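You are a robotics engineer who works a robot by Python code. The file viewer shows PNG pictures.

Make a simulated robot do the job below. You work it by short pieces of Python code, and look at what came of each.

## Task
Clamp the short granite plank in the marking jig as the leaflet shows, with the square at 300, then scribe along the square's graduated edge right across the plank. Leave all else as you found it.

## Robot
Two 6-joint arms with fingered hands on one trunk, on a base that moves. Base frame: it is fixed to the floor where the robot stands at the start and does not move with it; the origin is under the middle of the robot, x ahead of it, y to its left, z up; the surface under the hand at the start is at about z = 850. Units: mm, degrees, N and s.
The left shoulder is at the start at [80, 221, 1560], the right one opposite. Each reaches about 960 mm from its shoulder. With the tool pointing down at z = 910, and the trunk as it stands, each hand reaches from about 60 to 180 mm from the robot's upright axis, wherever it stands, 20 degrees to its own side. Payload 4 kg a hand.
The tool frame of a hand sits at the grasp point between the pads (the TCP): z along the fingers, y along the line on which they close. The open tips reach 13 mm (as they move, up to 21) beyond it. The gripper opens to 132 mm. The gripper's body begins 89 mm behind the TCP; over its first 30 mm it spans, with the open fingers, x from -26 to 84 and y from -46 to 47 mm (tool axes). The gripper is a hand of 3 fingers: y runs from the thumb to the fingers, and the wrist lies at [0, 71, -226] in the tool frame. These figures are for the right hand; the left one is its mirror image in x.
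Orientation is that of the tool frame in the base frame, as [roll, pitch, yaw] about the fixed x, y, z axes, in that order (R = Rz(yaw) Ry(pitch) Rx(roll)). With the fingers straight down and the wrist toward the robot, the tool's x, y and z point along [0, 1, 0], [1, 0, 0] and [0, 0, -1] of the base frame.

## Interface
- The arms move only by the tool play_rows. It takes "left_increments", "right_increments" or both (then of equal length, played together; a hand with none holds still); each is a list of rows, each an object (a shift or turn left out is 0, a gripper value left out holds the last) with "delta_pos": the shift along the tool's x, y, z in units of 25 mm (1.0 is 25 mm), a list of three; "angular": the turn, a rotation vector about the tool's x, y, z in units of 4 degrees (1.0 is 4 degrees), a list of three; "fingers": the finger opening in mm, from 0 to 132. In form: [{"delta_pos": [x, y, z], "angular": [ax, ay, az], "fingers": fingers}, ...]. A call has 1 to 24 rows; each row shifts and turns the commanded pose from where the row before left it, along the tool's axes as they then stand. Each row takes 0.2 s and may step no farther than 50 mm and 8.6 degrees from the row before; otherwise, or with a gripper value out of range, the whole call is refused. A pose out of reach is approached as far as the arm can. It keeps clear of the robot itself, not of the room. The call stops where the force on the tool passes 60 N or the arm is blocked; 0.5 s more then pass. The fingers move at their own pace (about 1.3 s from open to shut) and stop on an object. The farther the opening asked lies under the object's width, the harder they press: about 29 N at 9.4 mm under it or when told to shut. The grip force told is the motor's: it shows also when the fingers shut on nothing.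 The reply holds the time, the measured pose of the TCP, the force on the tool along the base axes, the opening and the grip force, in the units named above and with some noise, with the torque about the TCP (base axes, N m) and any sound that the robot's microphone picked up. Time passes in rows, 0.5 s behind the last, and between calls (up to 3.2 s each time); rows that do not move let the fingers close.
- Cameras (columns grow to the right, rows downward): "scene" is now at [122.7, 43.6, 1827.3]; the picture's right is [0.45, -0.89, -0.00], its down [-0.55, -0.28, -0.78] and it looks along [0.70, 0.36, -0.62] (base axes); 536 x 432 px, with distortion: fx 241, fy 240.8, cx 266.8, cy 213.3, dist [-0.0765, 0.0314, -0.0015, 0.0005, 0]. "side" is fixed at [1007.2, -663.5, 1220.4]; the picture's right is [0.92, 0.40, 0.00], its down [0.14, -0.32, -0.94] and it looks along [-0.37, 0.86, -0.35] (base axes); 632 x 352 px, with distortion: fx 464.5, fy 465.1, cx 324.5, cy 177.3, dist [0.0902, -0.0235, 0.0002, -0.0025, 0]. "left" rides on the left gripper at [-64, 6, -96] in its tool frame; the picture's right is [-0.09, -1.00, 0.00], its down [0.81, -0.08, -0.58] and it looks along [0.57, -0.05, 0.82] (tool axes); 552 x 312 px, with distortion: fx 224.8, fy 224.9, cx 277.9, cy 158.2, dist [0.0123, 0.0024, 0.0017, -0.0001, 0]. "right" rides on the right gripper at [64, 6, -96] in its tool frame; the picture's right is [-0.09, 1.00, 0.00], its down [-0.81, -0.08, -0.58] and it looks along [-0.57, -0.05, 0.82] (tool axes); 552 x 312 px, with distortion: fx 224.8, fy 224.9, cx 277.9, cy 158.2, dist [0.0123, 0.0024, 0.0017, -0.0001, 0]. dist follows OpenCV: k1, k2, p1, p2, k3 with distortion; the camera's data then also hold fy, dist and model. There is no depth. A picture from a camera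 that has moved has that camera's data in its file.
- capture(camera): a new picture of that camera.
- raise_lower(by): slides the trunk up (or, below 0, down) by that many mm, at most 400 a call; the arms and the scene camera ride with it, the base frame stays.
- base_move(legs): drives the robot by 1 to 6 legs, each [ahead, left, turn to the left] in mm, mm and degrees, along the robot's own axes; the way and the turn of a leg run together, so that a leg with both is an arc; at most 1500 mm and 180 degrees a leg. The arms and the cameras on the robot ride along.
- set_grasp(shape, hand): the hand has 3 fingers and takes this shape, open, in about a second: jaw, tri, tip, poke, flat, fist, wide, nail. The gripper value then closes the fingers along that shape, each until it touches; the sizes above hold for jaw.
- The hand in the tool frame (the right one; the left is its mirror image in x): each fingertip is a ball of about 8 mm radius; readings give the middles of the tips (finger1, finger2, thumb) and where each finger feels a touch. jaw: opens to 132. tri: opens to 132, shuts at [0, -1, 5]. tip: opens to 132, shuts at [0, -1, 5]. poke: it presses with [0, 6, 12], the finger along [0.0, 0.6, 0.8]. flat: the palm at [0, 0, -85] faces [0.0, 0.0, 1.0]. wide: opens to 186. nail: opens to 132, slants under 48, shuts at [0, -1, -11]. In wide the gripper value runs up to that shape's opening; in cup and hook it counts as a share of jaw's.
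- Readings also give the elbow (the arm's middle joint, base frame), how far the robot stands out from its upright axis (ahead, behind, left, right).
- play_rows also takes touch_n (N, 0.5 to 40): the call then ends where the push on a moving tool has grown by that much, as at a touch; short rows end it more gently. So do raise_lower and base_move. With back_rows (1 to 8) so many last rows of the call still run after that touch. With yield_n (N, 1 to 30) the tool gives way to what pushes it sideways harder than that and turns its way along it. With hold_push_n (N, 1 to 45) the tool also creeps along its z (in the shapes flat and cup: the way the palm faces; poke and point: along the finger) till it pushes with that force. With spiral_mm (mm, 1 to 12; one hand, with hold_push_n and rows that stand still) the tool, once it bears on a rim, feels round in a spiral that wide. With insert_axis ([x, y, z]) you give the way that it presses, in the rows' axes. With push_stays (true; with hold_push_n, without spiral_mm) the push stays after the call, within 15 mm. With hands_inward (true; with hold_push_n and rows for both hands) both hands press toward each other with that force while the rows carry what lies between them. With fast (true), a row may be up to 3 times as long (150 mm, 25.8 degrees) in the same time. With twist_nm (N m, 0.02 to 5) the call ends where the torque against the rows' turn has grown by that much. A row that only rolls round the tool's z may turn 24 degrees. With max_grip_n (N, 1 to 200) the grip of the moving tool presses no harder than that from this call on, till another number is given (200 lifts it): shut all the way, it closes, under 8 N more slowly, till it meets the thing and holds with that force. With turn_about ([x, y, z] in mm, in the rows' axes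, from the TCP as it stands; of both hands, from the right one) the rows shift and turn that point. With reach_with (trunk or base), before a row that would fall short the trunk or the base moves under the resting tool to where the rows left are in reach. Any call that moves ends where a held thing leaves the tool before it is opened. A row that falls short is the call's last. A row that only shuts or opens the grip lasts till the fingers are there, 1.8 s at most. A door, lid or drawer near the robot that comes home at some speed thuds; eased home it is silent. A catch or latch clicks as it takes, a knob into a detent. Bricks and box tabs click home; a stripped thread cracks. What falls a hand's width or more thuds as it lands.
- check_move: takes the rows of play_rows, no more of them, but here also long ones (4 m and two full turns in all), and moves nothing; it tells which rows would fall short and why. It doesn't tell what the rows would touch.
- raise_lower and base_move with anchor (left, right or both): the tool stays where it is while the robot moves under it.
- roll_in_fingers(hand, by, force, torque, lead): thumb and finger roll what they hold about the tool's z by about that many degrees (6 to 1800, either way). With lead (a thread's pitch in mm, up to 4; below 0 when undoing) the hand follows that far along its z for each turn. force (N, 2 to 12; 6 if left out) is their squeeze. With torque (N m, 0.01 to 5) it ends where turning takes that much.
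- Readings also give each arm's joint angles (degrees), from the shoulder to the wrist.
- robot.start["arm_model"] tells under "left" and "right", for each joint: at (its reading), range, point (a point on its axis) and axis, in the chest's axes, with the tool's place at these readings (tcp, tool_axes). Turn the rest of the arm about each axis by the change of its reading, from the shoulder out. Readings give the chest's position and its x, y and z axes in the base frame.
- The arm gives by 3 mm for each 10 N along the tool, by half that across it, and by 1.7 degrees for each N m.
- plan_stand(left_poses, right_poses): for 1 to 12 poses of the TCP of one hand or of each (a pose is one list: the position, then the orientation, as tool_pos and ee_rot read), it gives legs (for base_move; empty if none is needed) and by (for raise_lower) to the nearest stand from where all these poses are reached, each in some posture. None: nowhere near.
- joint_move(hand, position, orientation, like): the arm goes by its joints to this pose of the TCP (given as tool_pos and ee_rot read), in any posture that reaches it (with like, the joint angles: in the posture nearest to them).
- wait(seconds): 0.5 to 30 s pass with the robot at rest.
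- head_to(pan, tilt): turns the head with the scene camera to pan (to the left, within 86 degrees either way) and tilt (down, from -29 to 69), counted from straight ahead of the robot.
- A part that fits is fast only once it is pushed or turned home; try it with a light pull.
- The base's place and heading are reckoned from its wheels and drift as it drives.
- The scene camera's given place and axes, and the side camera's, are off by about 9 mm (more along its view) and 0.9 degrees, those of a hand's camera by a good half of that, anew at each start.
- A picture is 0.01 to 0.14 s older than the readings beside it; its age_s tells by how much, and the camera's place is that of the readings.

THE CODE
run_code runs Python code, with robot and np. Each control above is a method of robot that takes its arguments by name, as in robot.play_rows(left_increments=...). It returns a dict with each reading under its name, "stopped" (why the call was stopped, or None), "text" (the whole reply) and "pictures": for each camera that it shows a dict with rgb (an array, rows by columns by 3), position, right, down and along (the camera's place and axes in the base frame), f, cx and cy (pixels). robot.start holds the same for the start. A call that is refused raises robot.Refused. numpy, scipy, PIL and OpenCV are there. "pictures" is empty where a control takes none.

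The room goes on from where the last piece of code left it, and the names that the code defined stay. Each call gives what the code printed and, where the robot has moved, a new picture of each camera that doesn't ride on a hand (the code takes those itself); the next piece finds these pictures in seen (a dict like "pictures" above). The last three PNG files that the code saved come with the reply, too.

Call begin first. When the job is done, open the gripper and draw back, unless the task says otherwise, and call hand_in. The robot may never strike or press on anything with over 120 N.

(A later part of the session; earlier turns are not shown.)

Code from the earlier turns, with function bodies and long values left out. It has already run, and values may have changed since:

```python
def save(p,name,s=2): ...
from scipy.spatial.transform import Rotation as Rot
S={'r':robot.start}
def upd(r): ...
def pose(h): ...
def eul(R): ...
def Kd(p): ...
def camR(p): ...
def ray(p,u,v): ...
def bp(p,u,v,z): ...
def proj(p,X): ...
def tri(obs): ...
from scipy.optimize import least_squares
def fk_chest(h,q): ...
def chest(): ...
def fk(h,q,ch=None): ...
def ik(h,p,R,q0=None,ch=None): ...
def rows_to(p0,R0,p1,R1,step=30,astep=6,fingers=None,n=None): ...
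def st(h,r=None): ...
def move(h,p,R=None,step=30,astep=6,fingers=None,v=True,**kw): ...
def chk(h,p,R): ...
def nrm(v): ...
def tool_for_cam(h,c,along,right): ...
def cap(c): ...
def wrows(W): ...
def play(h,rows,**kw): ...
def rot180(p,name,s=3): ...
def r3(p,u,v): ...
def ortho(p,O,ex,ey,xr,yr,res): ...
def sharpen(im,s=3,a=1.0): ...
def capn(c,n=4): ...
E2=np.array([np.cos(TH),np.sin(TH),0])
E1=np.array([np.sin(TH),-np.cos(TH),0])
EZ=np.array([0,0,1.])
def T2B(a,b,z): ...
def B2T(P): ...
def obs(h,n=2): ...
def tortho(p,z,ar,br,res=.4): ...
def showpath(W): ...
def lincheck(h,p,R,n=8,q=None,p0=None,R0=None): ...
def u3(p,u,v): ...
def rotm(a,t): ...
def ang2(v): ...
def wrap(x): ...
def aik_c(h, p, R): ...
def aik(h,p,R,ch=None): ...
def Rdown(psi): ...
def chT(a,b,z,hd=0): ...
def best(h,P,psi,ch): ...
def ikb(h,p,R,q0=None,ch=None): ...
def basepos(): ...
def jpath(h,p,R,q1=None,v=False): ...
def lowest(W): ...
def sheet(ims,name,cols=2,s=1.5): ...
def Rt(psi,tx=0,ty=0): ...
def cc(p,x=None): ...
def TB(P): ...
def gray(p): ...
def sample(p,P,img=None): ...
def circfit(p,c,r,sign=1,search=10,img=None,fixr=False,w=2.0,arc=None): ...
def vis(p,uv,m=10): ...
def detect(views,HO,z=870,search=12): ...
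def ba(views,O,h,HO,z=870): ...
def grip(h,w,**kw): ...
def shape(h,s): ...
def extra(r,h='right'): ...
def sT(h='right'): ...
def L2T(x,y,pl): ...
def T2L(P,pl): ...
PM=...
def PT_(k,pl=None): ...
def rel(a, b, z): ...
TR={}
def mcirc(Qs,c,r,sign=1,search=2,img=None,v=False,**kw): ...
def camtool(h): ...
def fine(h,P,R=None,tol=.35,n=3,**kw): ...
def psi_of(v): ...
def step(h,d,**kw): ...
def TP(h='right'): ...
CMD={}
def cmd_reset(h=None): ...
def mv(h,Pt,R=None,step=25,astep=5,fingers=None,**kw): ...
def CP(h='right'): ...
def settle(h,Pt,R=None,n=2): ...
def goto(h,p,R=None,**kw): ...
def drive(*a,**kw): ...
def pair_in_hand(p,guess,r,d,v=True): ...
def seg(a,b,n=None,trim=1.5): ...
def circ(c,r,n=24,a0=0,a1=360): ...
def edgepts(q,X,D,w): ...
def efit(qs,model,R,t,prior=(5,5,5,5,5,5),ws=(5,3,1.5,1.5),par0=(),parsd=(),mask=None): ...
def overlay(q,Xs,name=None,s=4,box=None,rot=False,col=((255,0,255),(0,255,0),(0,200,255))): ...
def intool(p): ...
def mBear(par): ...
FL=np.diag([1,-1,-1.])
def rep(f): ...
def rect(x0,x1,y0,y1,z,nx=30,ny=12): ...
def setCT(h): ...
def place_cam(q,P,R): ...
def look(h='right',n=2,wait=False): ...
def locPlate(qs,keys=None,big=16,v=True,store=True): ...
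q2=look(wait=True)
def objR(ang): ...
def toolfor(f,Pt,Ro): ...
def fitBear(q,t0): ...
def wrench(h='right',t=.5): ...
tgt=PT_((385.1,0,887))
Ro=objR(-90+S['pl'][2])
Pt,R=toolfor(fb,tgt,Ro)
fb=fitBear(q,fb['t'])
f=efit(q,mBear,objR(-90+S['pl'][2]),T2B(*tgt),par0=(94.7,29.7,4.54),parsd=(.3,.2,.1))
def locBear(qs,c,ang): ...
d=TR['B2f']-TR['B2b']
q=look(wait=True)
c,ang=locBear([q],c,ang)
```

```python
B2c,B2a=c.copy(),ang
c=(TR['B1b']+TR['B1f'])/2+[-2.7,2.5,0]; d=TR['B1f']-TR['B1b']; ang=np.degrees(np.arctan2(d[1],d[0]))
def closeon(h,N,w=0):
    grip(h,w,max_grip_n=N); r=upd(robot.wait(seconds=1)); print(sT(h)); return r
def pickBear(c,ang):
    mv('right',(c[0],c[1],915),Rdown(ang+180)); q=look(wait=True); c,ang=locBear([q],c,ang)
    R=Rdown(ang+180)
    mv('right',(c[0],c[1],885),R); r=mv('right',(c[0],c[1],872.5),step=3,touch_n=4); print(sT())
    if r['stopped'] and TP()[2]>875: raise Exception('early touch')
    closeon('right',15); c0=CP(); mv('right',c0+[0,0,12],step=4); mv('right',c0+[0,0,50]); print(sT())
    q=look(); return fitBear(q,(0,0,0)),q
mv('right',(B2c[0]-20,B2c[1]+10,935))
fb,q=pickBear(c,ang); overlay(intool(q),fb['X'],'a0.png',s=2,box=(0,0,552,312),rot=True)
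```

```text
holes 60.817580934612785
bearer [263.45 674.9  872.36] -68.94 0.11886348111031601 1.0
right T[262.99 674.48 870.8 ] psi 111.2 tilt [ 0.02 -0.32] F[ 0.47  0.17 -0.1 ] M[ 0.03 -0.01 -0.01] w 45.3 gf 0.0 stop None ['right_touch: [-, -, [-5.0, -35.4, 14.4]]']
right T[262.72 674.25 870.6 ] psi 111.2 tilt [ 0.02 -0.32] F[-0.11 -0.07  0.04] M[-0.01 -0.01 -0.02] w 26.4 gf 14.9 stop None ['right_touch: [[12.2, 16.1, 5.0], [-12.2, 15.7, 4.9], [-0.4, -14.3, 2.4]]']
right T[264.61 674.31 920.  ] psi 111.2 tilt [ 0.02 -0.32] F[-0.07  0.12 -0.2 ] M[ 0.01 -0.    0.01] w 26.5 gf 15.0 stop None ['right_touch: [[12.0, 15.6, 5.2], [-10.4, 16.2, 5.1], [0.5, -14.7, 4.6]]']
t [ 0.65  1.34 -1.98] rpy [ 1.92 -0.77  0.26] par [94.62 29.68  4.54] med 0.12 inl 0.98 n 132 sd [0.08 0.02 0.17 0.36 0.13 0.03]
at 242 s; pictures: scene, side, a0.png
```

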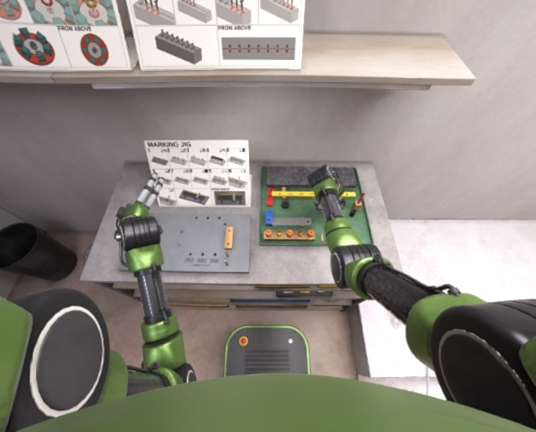

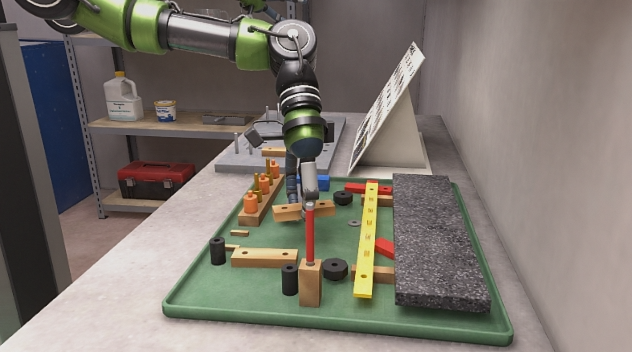

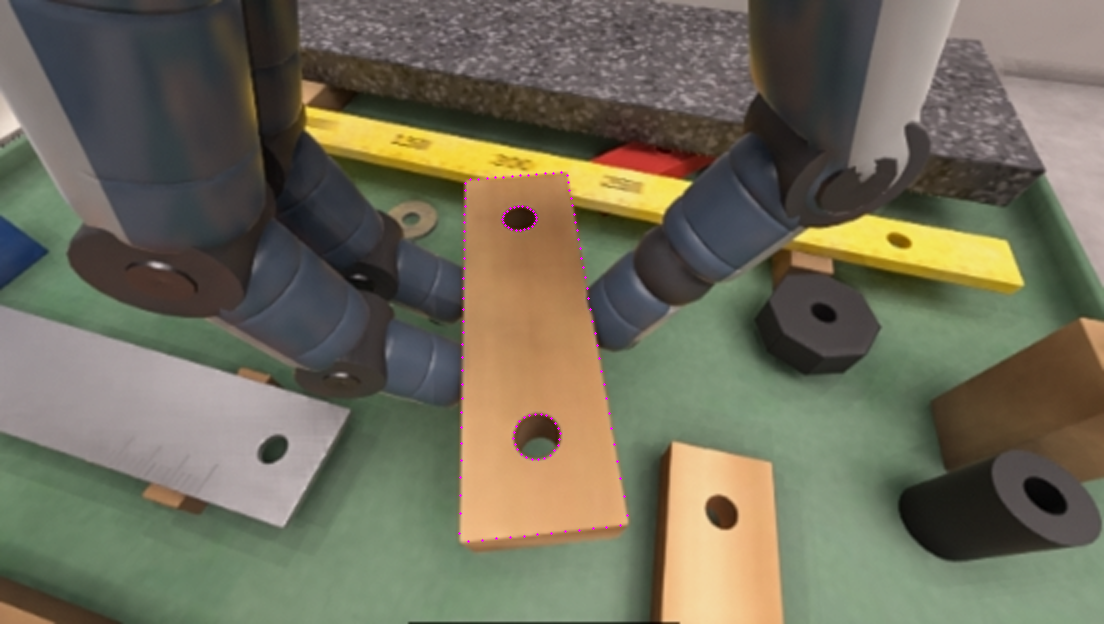

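```python
def viewshift(q,keys=None):
    """apparent shift of the plate in this view against the stored pose"""
    keys=keys or S['free']; ds=[];ks=[]
    for k in keys:
        c=PT_(k)
        if (T2B(*c)-q['position'])@q['along']<30: continue
        uv=proj(q,T2B(*c))[0]
        if not(9<uv[0]<543 and 9<uv[1]<303): continue
        if PM[k][2]==872: cf,r,e,stg=circfit(q,c,6.05,search=2.5); good=e<.12 and 5.65<r<6.5 and stg>6
        else: cf,r,e,stg=circfit(q,c,2.9,sign=-1,search=2,w=1.3); good=e<.15 and 2.5<r<3.4 and stg>18
        if good: ds.append((cf-c)[:2]); ks.append(k)
    return (np.r_[np.median(ds,0),0] if ds else np.zeros(3)),ks
def align(fit,f,tgt,Ro,hz,n=3,h='right',tol=.45):
    """hover with the object's origin hz above tgt; returns last fit"""
    Pt,R=toolfor(f,tgt,Ro); mv(h,Pt+[0,0,hz],R)
    for i in range(n):
        q=look(h); f=fit(q,f); sh,ks=viewshift(q)
        Pt,R=toolfor(f,tgt+sh,Ro)
        e=B2T(q['tp']+q['tR']@f['t'])-tgt-sh; ea=np.degrees(Rot.from_matrix(q['tR']@f['R']@Ro.T).as_rotvec())
        print('  err',e,'ang',B2T(ea),'shift',sh[:2],ks)
        if np.linalg.norm(e[:2])<tol and np.abs(ea).max()<.6: break
        d=(Pt-B2T(q['tp'])); d[2]=0; g=1 if (i==0 or np.linalg.norm(d)>1.5) else .6
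        c=CMD[h][0]+T2B(*d*g); R1=R@q['tR'].T@pose(h)[1]
        if np.abs(ea).max()<.3: R1=pose(h)[1]
        play(h,rows_to(CMD[h][0],pose(h)[1],c,R1)); CMD[h][0]=c
    return f,q
def down(h,dz,N=5,step=1.5,**kw):
    R=pose(h)[1]; n=int(np.ceil(abs(dz)/step)); v=R.T@np.array([0,0,-dz/n/25.])
    if N: kw['touch_n']=N
    r=play(h,[{'delta_pos':[float(x) for x in v]}]*n,**kw)
    if r['stopped'] or 'hold_push_n' in kw: cmd_reset(h)
    else: CMD[h][0]=CMD[h][0]+[0,0,-dz]
    return r
def objpos(q,f): return B2T(q['tp']+q['tR']@f['t'])
fitB=lambda q,f: efit(intool(q),mBear,f['R'],f['t'],par0=(94.7,29.7,4.54),parsd=(.3,.2,.1))
mv('right',(300,600,975),Rdown(100)); mv('right',(320,570,1000),Rdown(90)); drive(-650,40)
goto('right',T2B(-330,500,1010),Rt(90,0,10)); q1=look(wait=True)
goto('right',T2B(-400,510,1000),Rt(90,0,10)); q2=look(wait=True)
locPlate([q1,q2]); fb=fitB(q2,fb); rep(fb)
tgt=PT_((180.2,0,888)); Ro=objR(-90+S['pl'][2]); Pt,R=toolfor(fb,tgt,Ro)
goto('right',T2B(Pt[0],Pt[1],975),R); mv('right',Pt+[0,0,35],R)
fb,q=align(fitB,fb,tgt,Ro,16); rot180(q,'a0.png',2)
```

```text
base [-664.1   37.1    0.5] None []
 view 0 ['hL', 'b300', 'f300', 'f350', 'p1f', 'qL', 'sR', 'qR'] mean [0.14 0.12] sd [0.12 0.19]
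 view 1 ['hL', 'hBR', 'b250', 'f250', 'f300', 'f350', 'p2f', 'sL'] mean [-0.2  -0.12] sd [0.34 0.15]
plate [-532.6   557.71   -0.64] change [-4.26 -1.06 -0.14]
t [ 0.33  0.19 -1.5 ] rpy [ 0.11 -0.48  0.12] par [94.89 29.63  4.51] med 0.13 inl 0.86 n 132 sd [0.09 0.02 0.19 0.38 0.15 0.04]
  err [-1.35 -2.4  16.44] ang [-0.54  0.28 -0.12] shift [0.09 0.65] ['hBR', 'b250']
  err [ 0.59  0.   17.15] ang [-0.02 -0.15 -0.11] shift [-0.98  1.52] ['hBR', 'b250']
  err [ 0.56 -0.06 17.54] ang [-0.02 -0.17 -0.1 ] shift [-1.02  1.4 ] ['hBR', 'b250', 'p1f']
at 256 s; pictures: scene, side, a0.png
```

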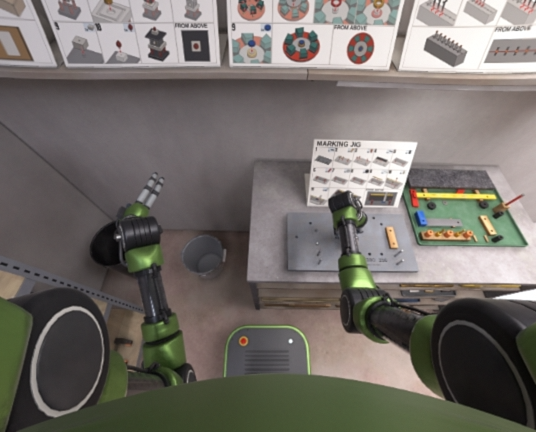

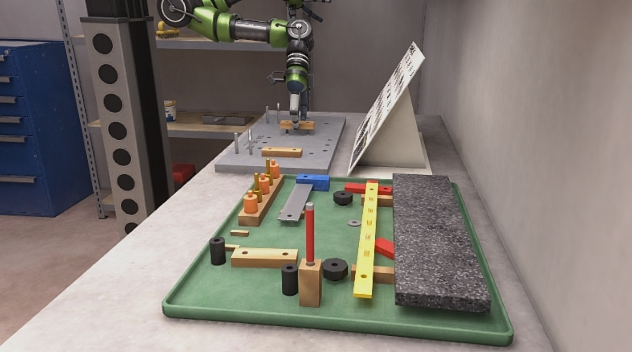

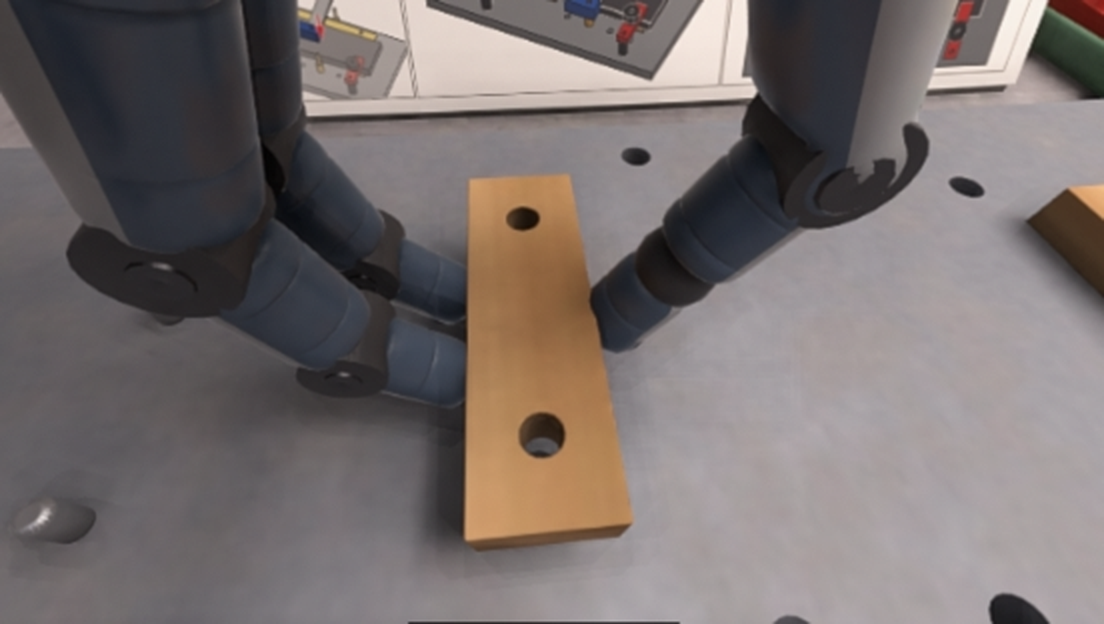

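```python
def feats(q,keys=None):
    out=[]
    for k in (keys or S['free']):
        c=PT_(k)
        if (T2B(*c)-q['position'])@q['along']<30: continue
        uv=proj(q,T2B(*c))[0]
        if not(9<uv[0]<543 and 9<uv[1]<303): continue
        if PM[k][2]==872: cf,r,e,stg=circfit(q,c,6.05,search=2.5); good=e<.12 and 5.65<r<6.5 and stg>6; sg=.15
        else: cf,r,e,stg=circfit(q,c,2.9,sign=-1,search=2,w=1.3); good=e<.15 and 2.5<r<3.4 and stg>18; sg=.6
        if good: out.append((k,T2B(*c),proj(q,T2B(*cf))[0],sg))
    return out
def refine(q,keys=None,sxy=.9,sz=.6):
    """camera pose corrected against the stored plate"""
    F_=feats(q,keys)
    if not F_: return q,[]
    def mk(x): 
        Rn=Rot.from_rotvec(np.radians(x[3:])).as_matrix()@q['tR']; return place_cam(q,q['tp']+T2B(*x[:3]),Rn)
    def f(x):
        qq=mk(x); return np.concatenate([(proj(qq,X)[0]-uv)/sg for k,X,uv,sg in F_]+[x/np.array([sxy,sxy,sz,.1,.1,.12])])
    s=least_squares(f,np.zeros(6),loss='soft_l1',f_scale=1.5); qq=mk(s.x); qq['corr']=s.x; return qq,[k[0] for k in F_]
def align(fit,f,tgt,Ro,hz,n=3,h='right',tol=.45,first=True):
    if first: Pt,R=toolfor(f,tgt,Ro); mv(h,Pt+[0,0,hz],R)
    for i in range(n):
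        q0=look(h); f=fit(q0,f); q,ks=refine(q0)
        Pt,R=toolfor(f,tgt,Ro)
        e=objpos(q,f)-tgt; ea=B2T(np.degrees(Rot.from_matrix(q['tR']@f['R']@Ro.T).as_rotvec()))
        print('  err',e,'ang',ea,'corr',q.get('corr'),ks)
        if np.linalg.norm(e[:2])<tol and np.abs(ea).max()<.6: break
        d=(Pt-B2T(q['tp'])); d[2]=0; g=1 if (i==0 or np.linalg.norm(d)>1.5 or len(ks)>1) else .6
        c=CMD[h][0]+T2B(*d*g); R1=R@q['tR'].T@pose(h)[1]
        if np.abs(ea).max()<.3: R1=pose(h)[1]
        play(h,rows_to(CMD[h][0],pose(h)[1],c,R1)); CMD[h][0]=c
    return f,q
fb,q=align(fitB,fb,tgt,Ro,16,first=False)
r=down('right',18,N=4); print(sT())
q=look(wait=True); fb=fitB(q,fb); print(objpos(refine(q)[0],fb)-tgt); rot180(q,'a0.png',2)
```

```text
err [ 0.3  -0.11 17.49] ang [ 0.01 -0.1  -0.16] corr [ 0.7  -1.46  0.09 -0.02 -0.   -0.06] ['hBR', 'b250']
right T[-351.63  556.48  885.4 ] psi 89.5 tilt [ 0.2 -0.2] F[ 0.59 -0.49  1.9 ] M[-0.01 -0.07  0.  ] w 26.0 gf 14.8 stop None ['right_touch: [[11.2, 16.7, 5.1], [-11.2, 16.0, 4.4], [0.1, -16.6, 4.7]]']
[-0.75  0.42  0.09]
at 259 s; pictures: scene, side, a0.png
```

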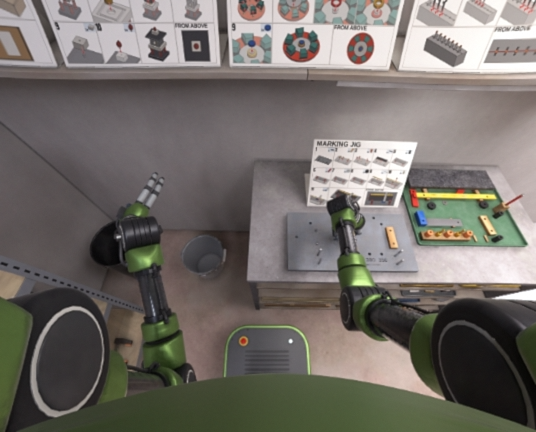

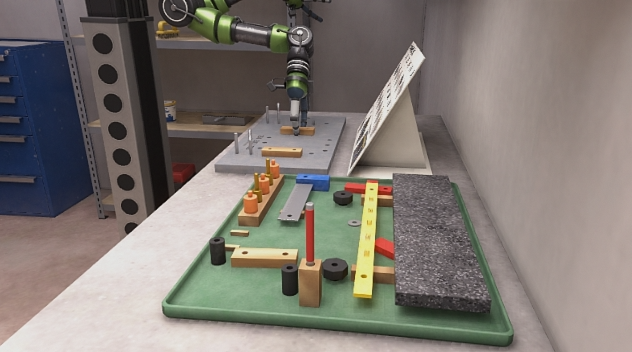

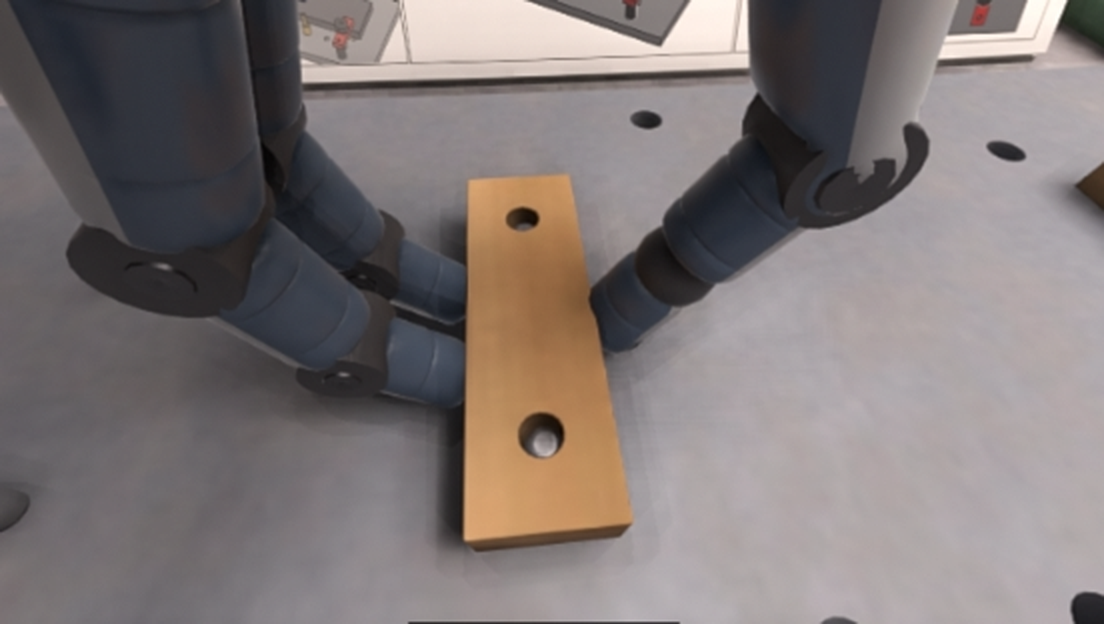

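```python
def release(h,w,up=30,pre=1.0):
    if pre: down(h,-pre,N=0)
    grip(h,w); grip(h,w); down(h,-up,N=0,step=8)
release('right',46); S['free']=[k for k in S['free'] if k not in('p2b','p2f')]
mv('right',(CP()[0],570,1000),Rdown(90)); drive(0,40)
c,ang=B2c.copy(),B2a
mv('right',(c[0],c[1]-15,960),Rdown(ang+180)); q=look(wait=True); c,ang=locBear([q],c,ang)
fb,q=pickBear(c,ang); overlay(intool(q),fb['X'],'a0.png',s=2,box=(0,0,552,312),rot=True)
```

```text
base [28.4 40.5  0.2] None []
holes 60.29820991264495
bearer [326.5  626.49 871.75] -86.55 0.11920342387242207 1.0
holes 60.02485249569955
bearer [325.42 626.01 871.84] -86.57 0.1129517937313624 1.0
right T[325.97 627.25 873.2 ] psi 93.4 tilt [0.19 0.11] F[ 0.39 -0.43 -0.4 ] M[ 0.05 -0.02  0.  ] w 46.1 gf 0.1 stop None []
right T[326.04 627.12 873.1 ] psi 93.4 tilt [0.19 0.11] F[-0.17  0.06  0.1 ] M[ 0.02 -0.01 -0.02] w 27.4 gf 14.9 stop None ['right_touch: [[11.3, 14.7, 4.6], [-12.0, 14.9, 4.3], [0.1, -14.7, 3.4]]']
right T[326.93 624.15 922.6 ] psi 93.4 tilt [0.19 0.11] F[-0.06  0.85  1.  ] M[-0.01 -0.01  0.01] w 27.4 gf 14.9 stop None ['right_touch: [[11.0, 15.2, 4.6], [-12.3, 15.0, 3.6], [-0.2, -15.4, 3.2]]']
t [ 0.69  0.15 -0.06] rpy [ 1.62 -0.31 -0.17] par [94.64 29.56  4.53] med 0.12 inl 0.95 n 132 sd [0.08 0.02 0.18 0.35 0.13 0.03]
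at 279 s; pictures: scene, side, a0.png
```

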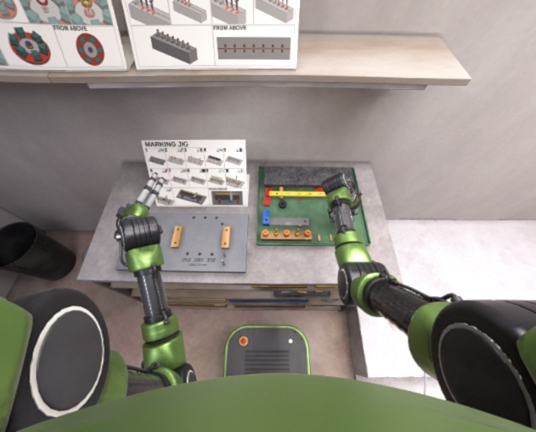

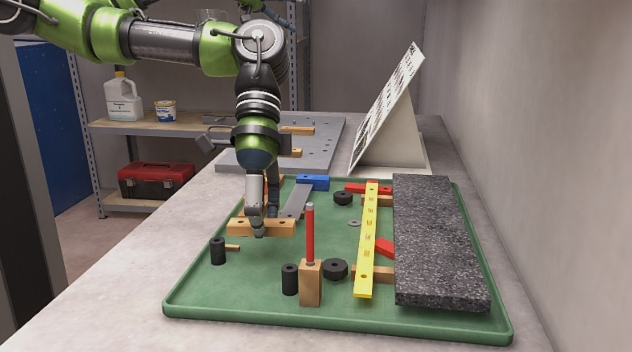

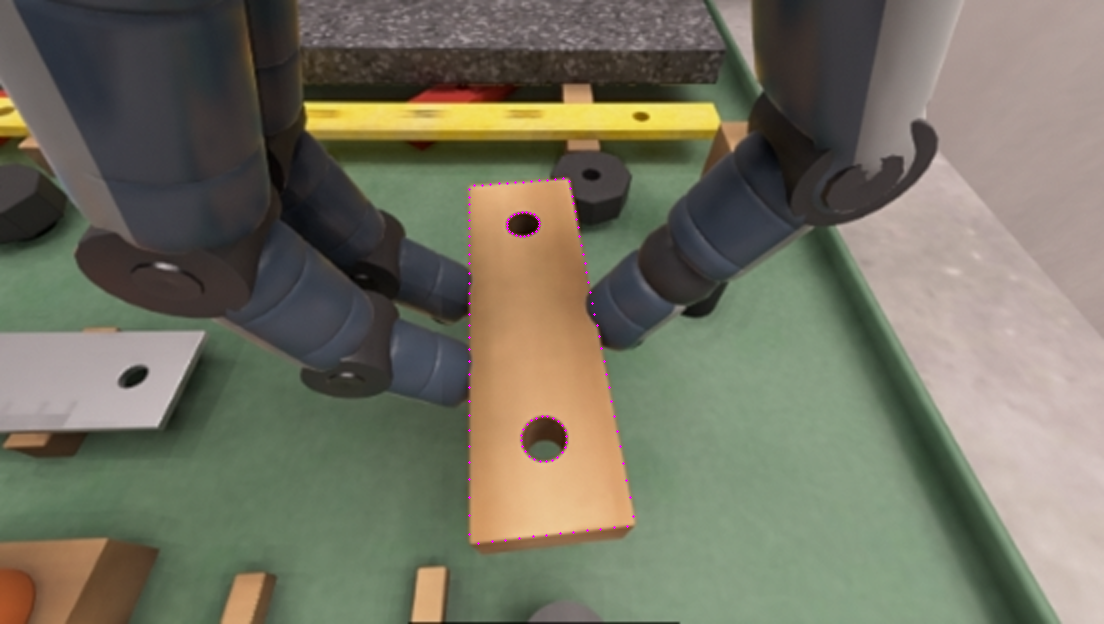

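```python
mv('right',(320,590,975)); mv('right',(320,570,1000),Rdown(90)); drive(-730,40)
goto('right',T2B(-380,500,1010),Rt(90,0,10)); q1=look(wait=True)
goto('right',T2B(-470,510,1000),Rt(90,0,10)); q2=look(wait=True)
locPlate([q1,q2]); fb=fitB(q2,fb); rep(fb)
tgt=PT_((70.1,0,888)); Ro=objR(-90+S['pl'][2]); Pt,R=toolfor(fb,tgt,Ro)
goto('right',T2B(Pt[0],Pt[1],975),R); mv('right',Pt+[0,0,35],R)
fb,q=align(fitB,fb,tgt,Ro,16)
r=down('right',17.5,N=4); print(sT())
q=look(wait=True); fb=fitB(q,fb); print(objpos(refine(q)[0],fb)-tgt); rot180(q,'a0.png',2)
```

```text
base [-716.8   34.5    0.7] None []
 view 0 ['hL', 'b250', 'f250', 'f300', 'f350', 'qL'] mean [-0.61 -0.3 ] sd [0.2  0.32]
 view 1 ['hBR', 'f250', 'f300', 'f350', 'qL'] mean [1.65 0.31] sd [0.38 0.17]
plate [-534.32  554.86   -0.51] change [-1.71 -2.85  0.13]
t [ 0.57 -0.01  0.13] rpy [ 1.31 -0.3  -0.39] par [94.5  29.49  4.57] med 0.14 inl 0.88 n 131 sd [0.1  0.02 0.21 0.36 0.16 0.04]
  err [-1.18 -0.34 14.21] ang [-0.62  0.72 -0.27] corr [ 1.64 -0.61 -0.43  0.    0.02 -0.07] ['hL', 'b300']
  err [ 0.01 -0.44 14.31] ang [0.05 0.2  0.05] corr [ 0.2  -0.8   0.29  0.    0.   -0.11] ['hL', 'b300']
right T[-464.19  553.22  897.6 ] psi 89.5 tilt [-0.7   0.51] F[-0.62  1.43 -0.2 ] M[0.03 0.   0.01] w 27.5 gf 14.8 stop stopped in row 7 (right hand): the force on the tool changed by as much as was asked; the commanded pose now lies on the row's line, as far along as the tool got ['right_touch: [[11.7, 15.2, 5.0], [-11.7, 14.8, 4.4], [-0.2, -15.4, 2.5]]', "stopped in row 7 (right hand): the force on the tool changed by as much as was asked; the commanded pose now lies on the row's line, as far along as the tool got"]
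[ 0.32 -0.8  10.72]
at 295 s; pictures: scene, side, a0.png
```

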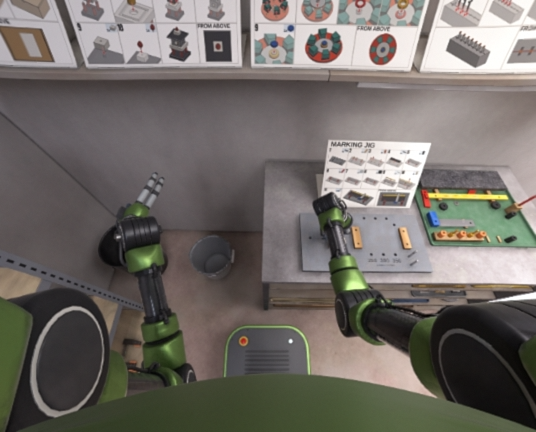

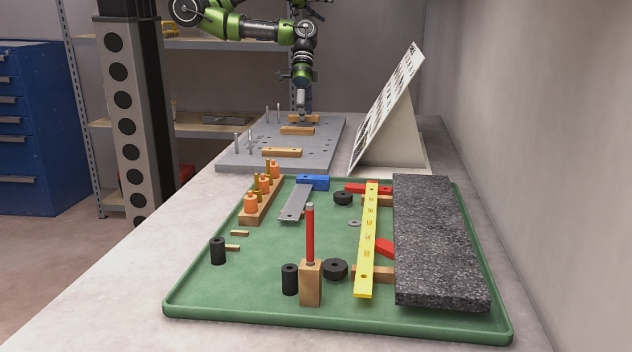

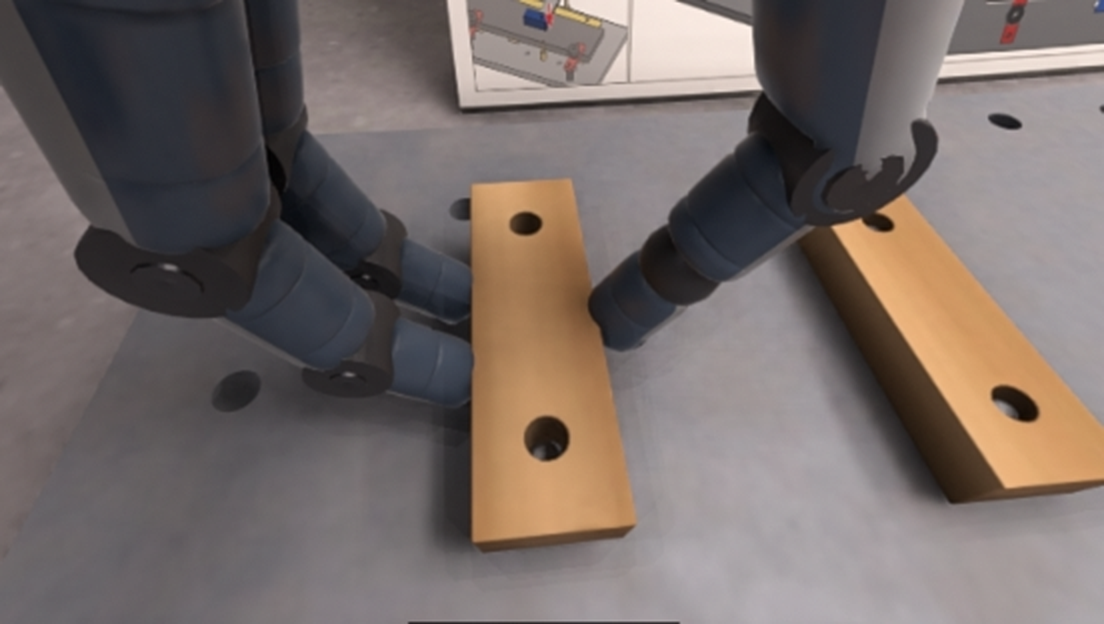

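```python
def nudge(h,d,R=None):
    c=CMD[h][0]+T2B(*d); R0=pose(h)[1]; r=play(h,rows_to(CMD[h][0],R0,c,R0 if R is None else R,step=10)); CMD[h][0]=c; return r
nudge('right',(-.2,1.1,1.5)); r=down('right',14,N=6); print(sT())
q=look(wait=True); fb=fitB(q,fb); print(objpos(refine(q)[0],fb)-tgt); rot180(q,'a0.png',2)
```

```text
right T[-464.02  555.57  888.9 ] psi 89.5 tilt [-0.6   0.51] F[0.44 0.08 2.7 ] M[-0.01 -0.03  0.02] w 27.5 gf 14.6 stop None ['right_touch: [[11.1, 15.9, 4.9], [-11.8, 14.7, 4.2], [-0.1, -14.5, 3.9]]']
[ 0.17  0.46 -0.15]
at 299 s; pictures: scene, side, a0.png
```

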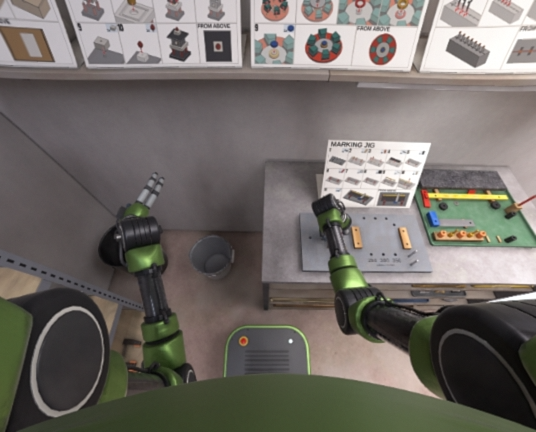

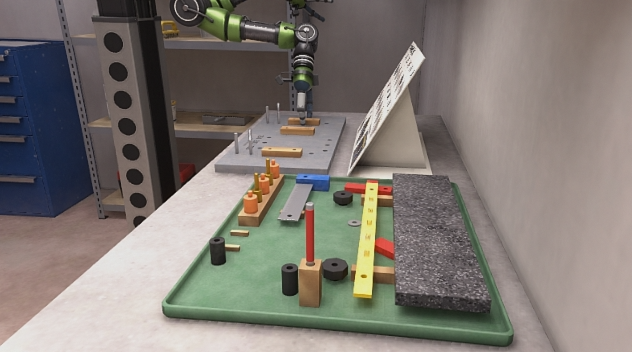

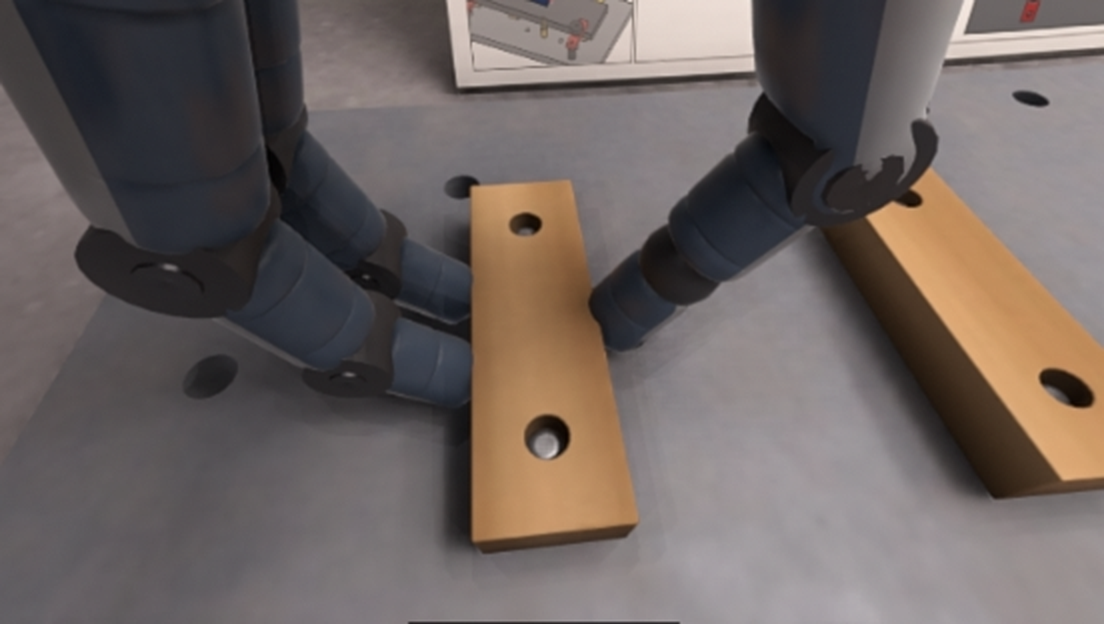

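```python
release('right',46); S['free']=[k for k in S['free'] if k not in('p1b','p1f')]
mv('right',(CP()[0],570,1000),Rdown(90)); drive(-160,40); grip('right',70)
goto('right',T2B(110,560,985),Rt(90,0,0)); q1=look(wait=True)
goto('right',T2B(120,540,975),Rt(150,0,0)); q2=look(wait=True); print(sT(),S['r']['right_joint angles'])
rot180(q1,'a0.png',3); rot180(q2,'a1.png',3)
```

```text
base [-164.3   44.7    0.3] None []
right T[123.64 540.65 974.3 ] psi 150.1 tilt [-0.05 -0.09] F[ 0.1  -0.15  0.16] M[ 0.03  0.   -0.01] w 68.1 gf 0.1 stop None [] [5.6, -3.8, 0.0, 103.2, -17.5, -63.2, -152.5]
at 311 s; pictures: scene, side, a0.png, a1.png
```

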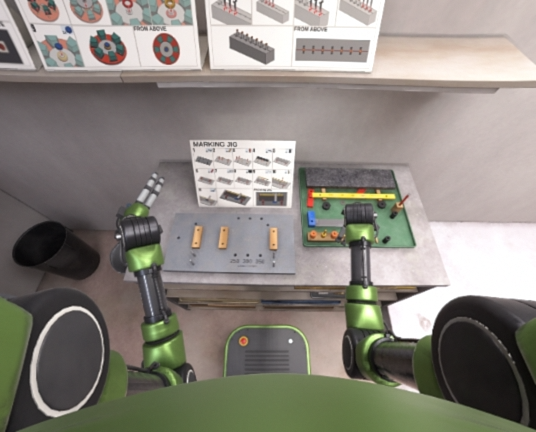

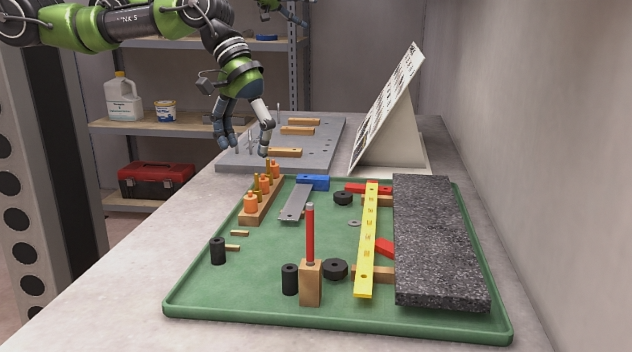

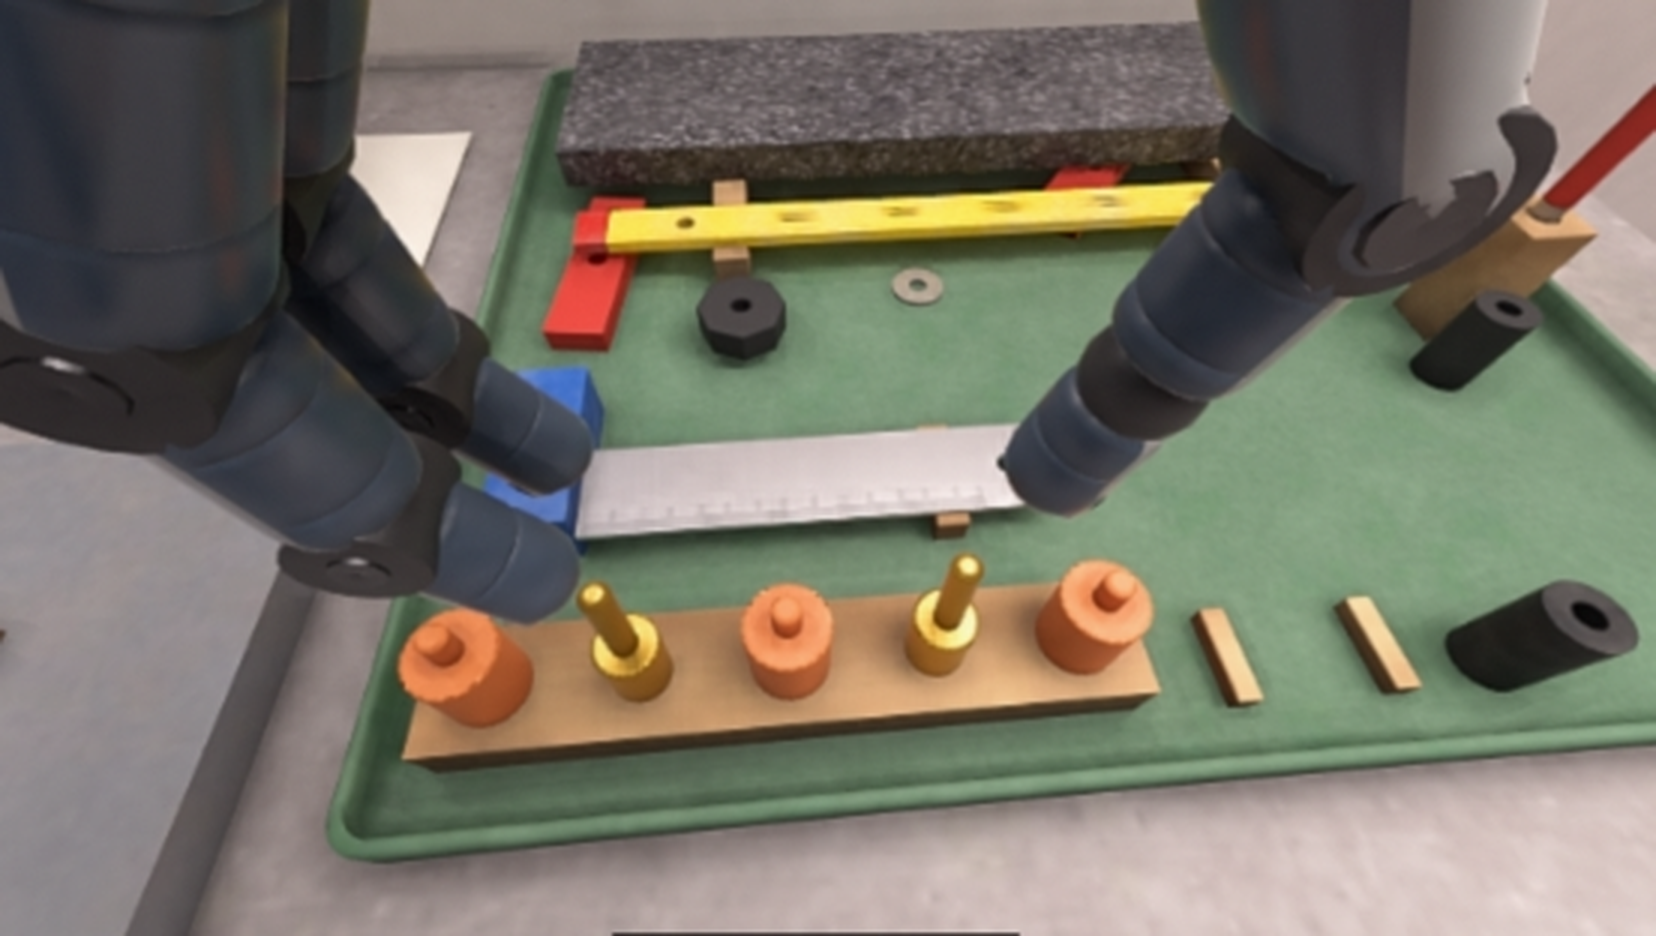

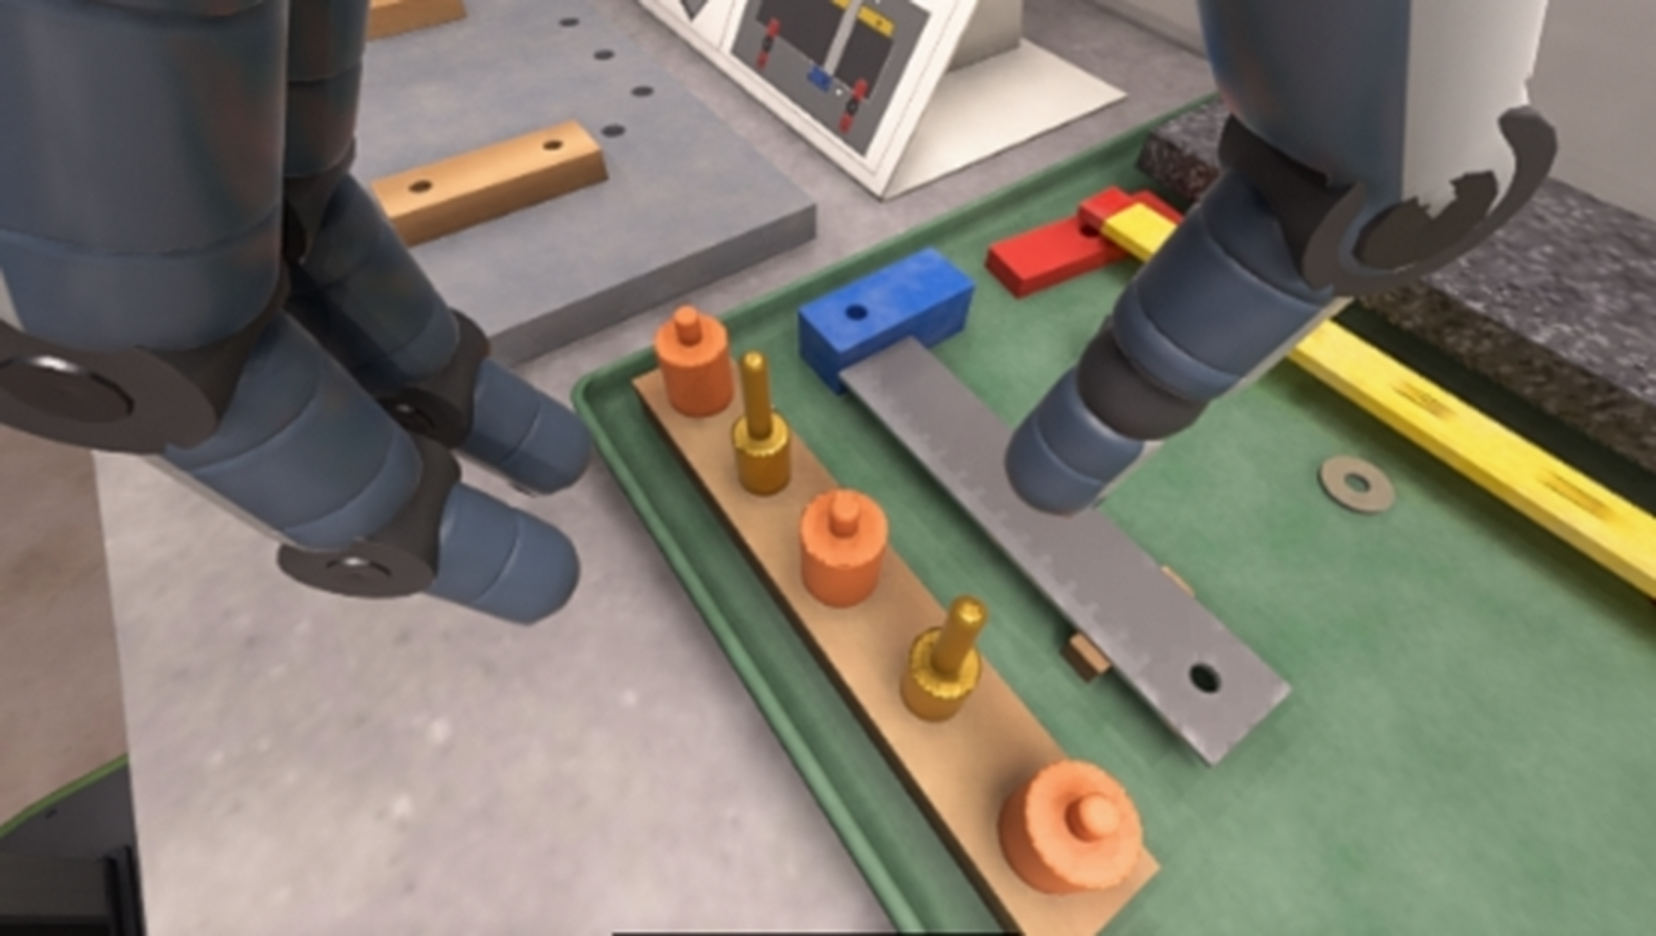

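```python
def efit(qs,model,R,t,prior=(5,5,5,5,5,5),ws=(5,3,1.5,1.5),par0=(),parsd=(),mask=None,cam=False):
    if isinstance(qs,dict): qs=[qs]
    def get(par,c):
        E=(model(par,c) if cam else model(par)) if callable(model) else model; return np.vstack([e[0] for e in E]),np.vstack([e[1] for e in E])
    x=np.r_[np.zeros(6),par0]; sd=np.r_[prior,parsd]; x0=x.copy()
    def ps(x): return R@Rot.from_rotvec(np.radians(x[3:6])).as_matrix(),t+R@x[:3]
    for w in ws:
        Rr,tt=ps(x); M=[]
        for q in qs:
            c=Rr.T@(q['position']-tt); X,D=get(x[6:],c)
            e,n,ok=edgepts(q,X@Rr.T+tt,D@Rr.T,w)
            if mask is not None: ok&=mask(q,e)
            M.append((e,n,ok,c))
        def f(x):
            Rr,tt=ps(x)
            return np.concatenate([(((proj(q,get(x[6:],c)[0]@Rr.T+tt)-e)*n).sum(1))[ok]/.25 for q,(e,n,ok,c) in zip(qs,M)])
        def ff(x):
            r=f(x); k=1.0 if w<2 else 3.0
            return np.r_[np.sign(r)*k*np.sqrt(np.log1p((r/k)**2)+1e-12),(x-x0)/sd]
        s=least_squares(ff,x,x_scale=np.minimum(sd,1),max_nfev=40); x=s.x
    r=f(x)*.25; Rr,tt=ps(x); Xs=[get(x[6:],m[3])[0]@Rr.T+tt for m in M]
    return dict(R=Rr,t=tt,par=x[6:],x=x[:6],med=float(np.median(np.abs(r))),inl=float(np.mean(np.abs(r)<.5)),n=len(r),X=Xs[0],Xs=Xs,sd=np.sqrt(np.diag(np.linalg.inv(s.jac.T@s.jac))))
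def cyl(r,z0,z1,c,top='far',bot=True,ns=8,nc=14):
    a=np.degrees(np.arctan2(c[1],c[0])); d=np.hypot(c[0],c[1]); h=np.degrees(np.arccos(min(r/d,.99))); E=[]
    for s in (1,-1):
        x,y=r*np.cos(np.radians(a+s*h)),r*np.sin(np.radians(a+s*h)); E.append(seg((x,y,z0),(x,y,z1),ns,1))
    if top=='far': E.append(circ((0,0,z1),r,nc,a+h+5,a+360-h-5))
    if top=='all': E.append(circ((0,0,z1),r,2*nc))
    if bot: E.append(circ((0,0,z0),r,nc,a-h+5,a+h-5))
    return E
def mStop(par,c): return cyl(par[0],0,par[1],c,'all')
def tf(f): return B2T(f['t'])
Xs1=[];Xs2=[];ST={}
for k,(u1,v1,u2,v2) in dict(o1=(433,640,686,318),o2=(786,610,846,507),o3=(1118,585,1097,815),g1=(594,598,753,362),g2=(966,568,968,611)).items():
    X,e=tri([r3(q1,u1,v1),r3(q2,u2,v2)]); X=B2T(X); print(k,X,e)
    if k[0]=='o': f=efit([q1,q2],mStop,objR(0),T2B(X[0],X[1],874),prior=(3,3,3,.2,.2,.01),par0=(12,27),parsd=(1,4),cam=True)
    else: f=efit([q1,q2],lambda par,c: cyl(par[0],0,par[1],c,'all')+cyl(par[2],par[1]+2,50,c,None,False),objR(0),T2B(X[0],X[1],874),prior=(3,3,3,.2,.2,.01),par0=(8.5,22,4),parsd=(1,4,.5),cam=True)
    print('  ',tf(f),f['par'],f['med'],f['inl']); Xs1.append(f['Xs'][0]); Xs2.append(f['Xs'][1]); ST[k]=tf(f)
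overlay(q1,np.vstack(Xs1),'a0.png',rot=True); overlay(q2,np.vstack(Xs2),'a1.png',rot=True)
```

```text
o1 [ 16.77 568.05 911.18] [0.4757488376436287, 0.4757488376438601]
   [ 16.5  568.46 874.33] [12.01 27.72] 0.29315273270775527 0.5964912280701754
o2 [103.98 567.14 912.7 ] [0.332826433891547, 0.3328264338916258]
   [103.9  566.94 874.51] [11.68 28.27] 0.29708159994847627 0.6956521739130435
o3 [189.94 565.33 913.47] [0.6152348861745229, 0.6152348861746052]
   [190.53 566.11 876.2 ] [11.89 27.33] 0.24391051695210017 0.6260869565217392
g1 [ 60.4  567.39 929.  ] [0.3436008322569098, 0.3436008322568126]
   [ 61.14 566.79 875.73] [ 8.6  23.2   3.72] 0.25700307384691756 0.6408450704225352
g2 [146.93 566.11 930.22] [0.502993019796487, 0.5029930197965033]
   [147.21 566.25 872.71] [ 8.22 27.59  3.76] 0.25492921441699956 0.6618705035971223
at 311 s; pictures: a0.png, a1.png
```

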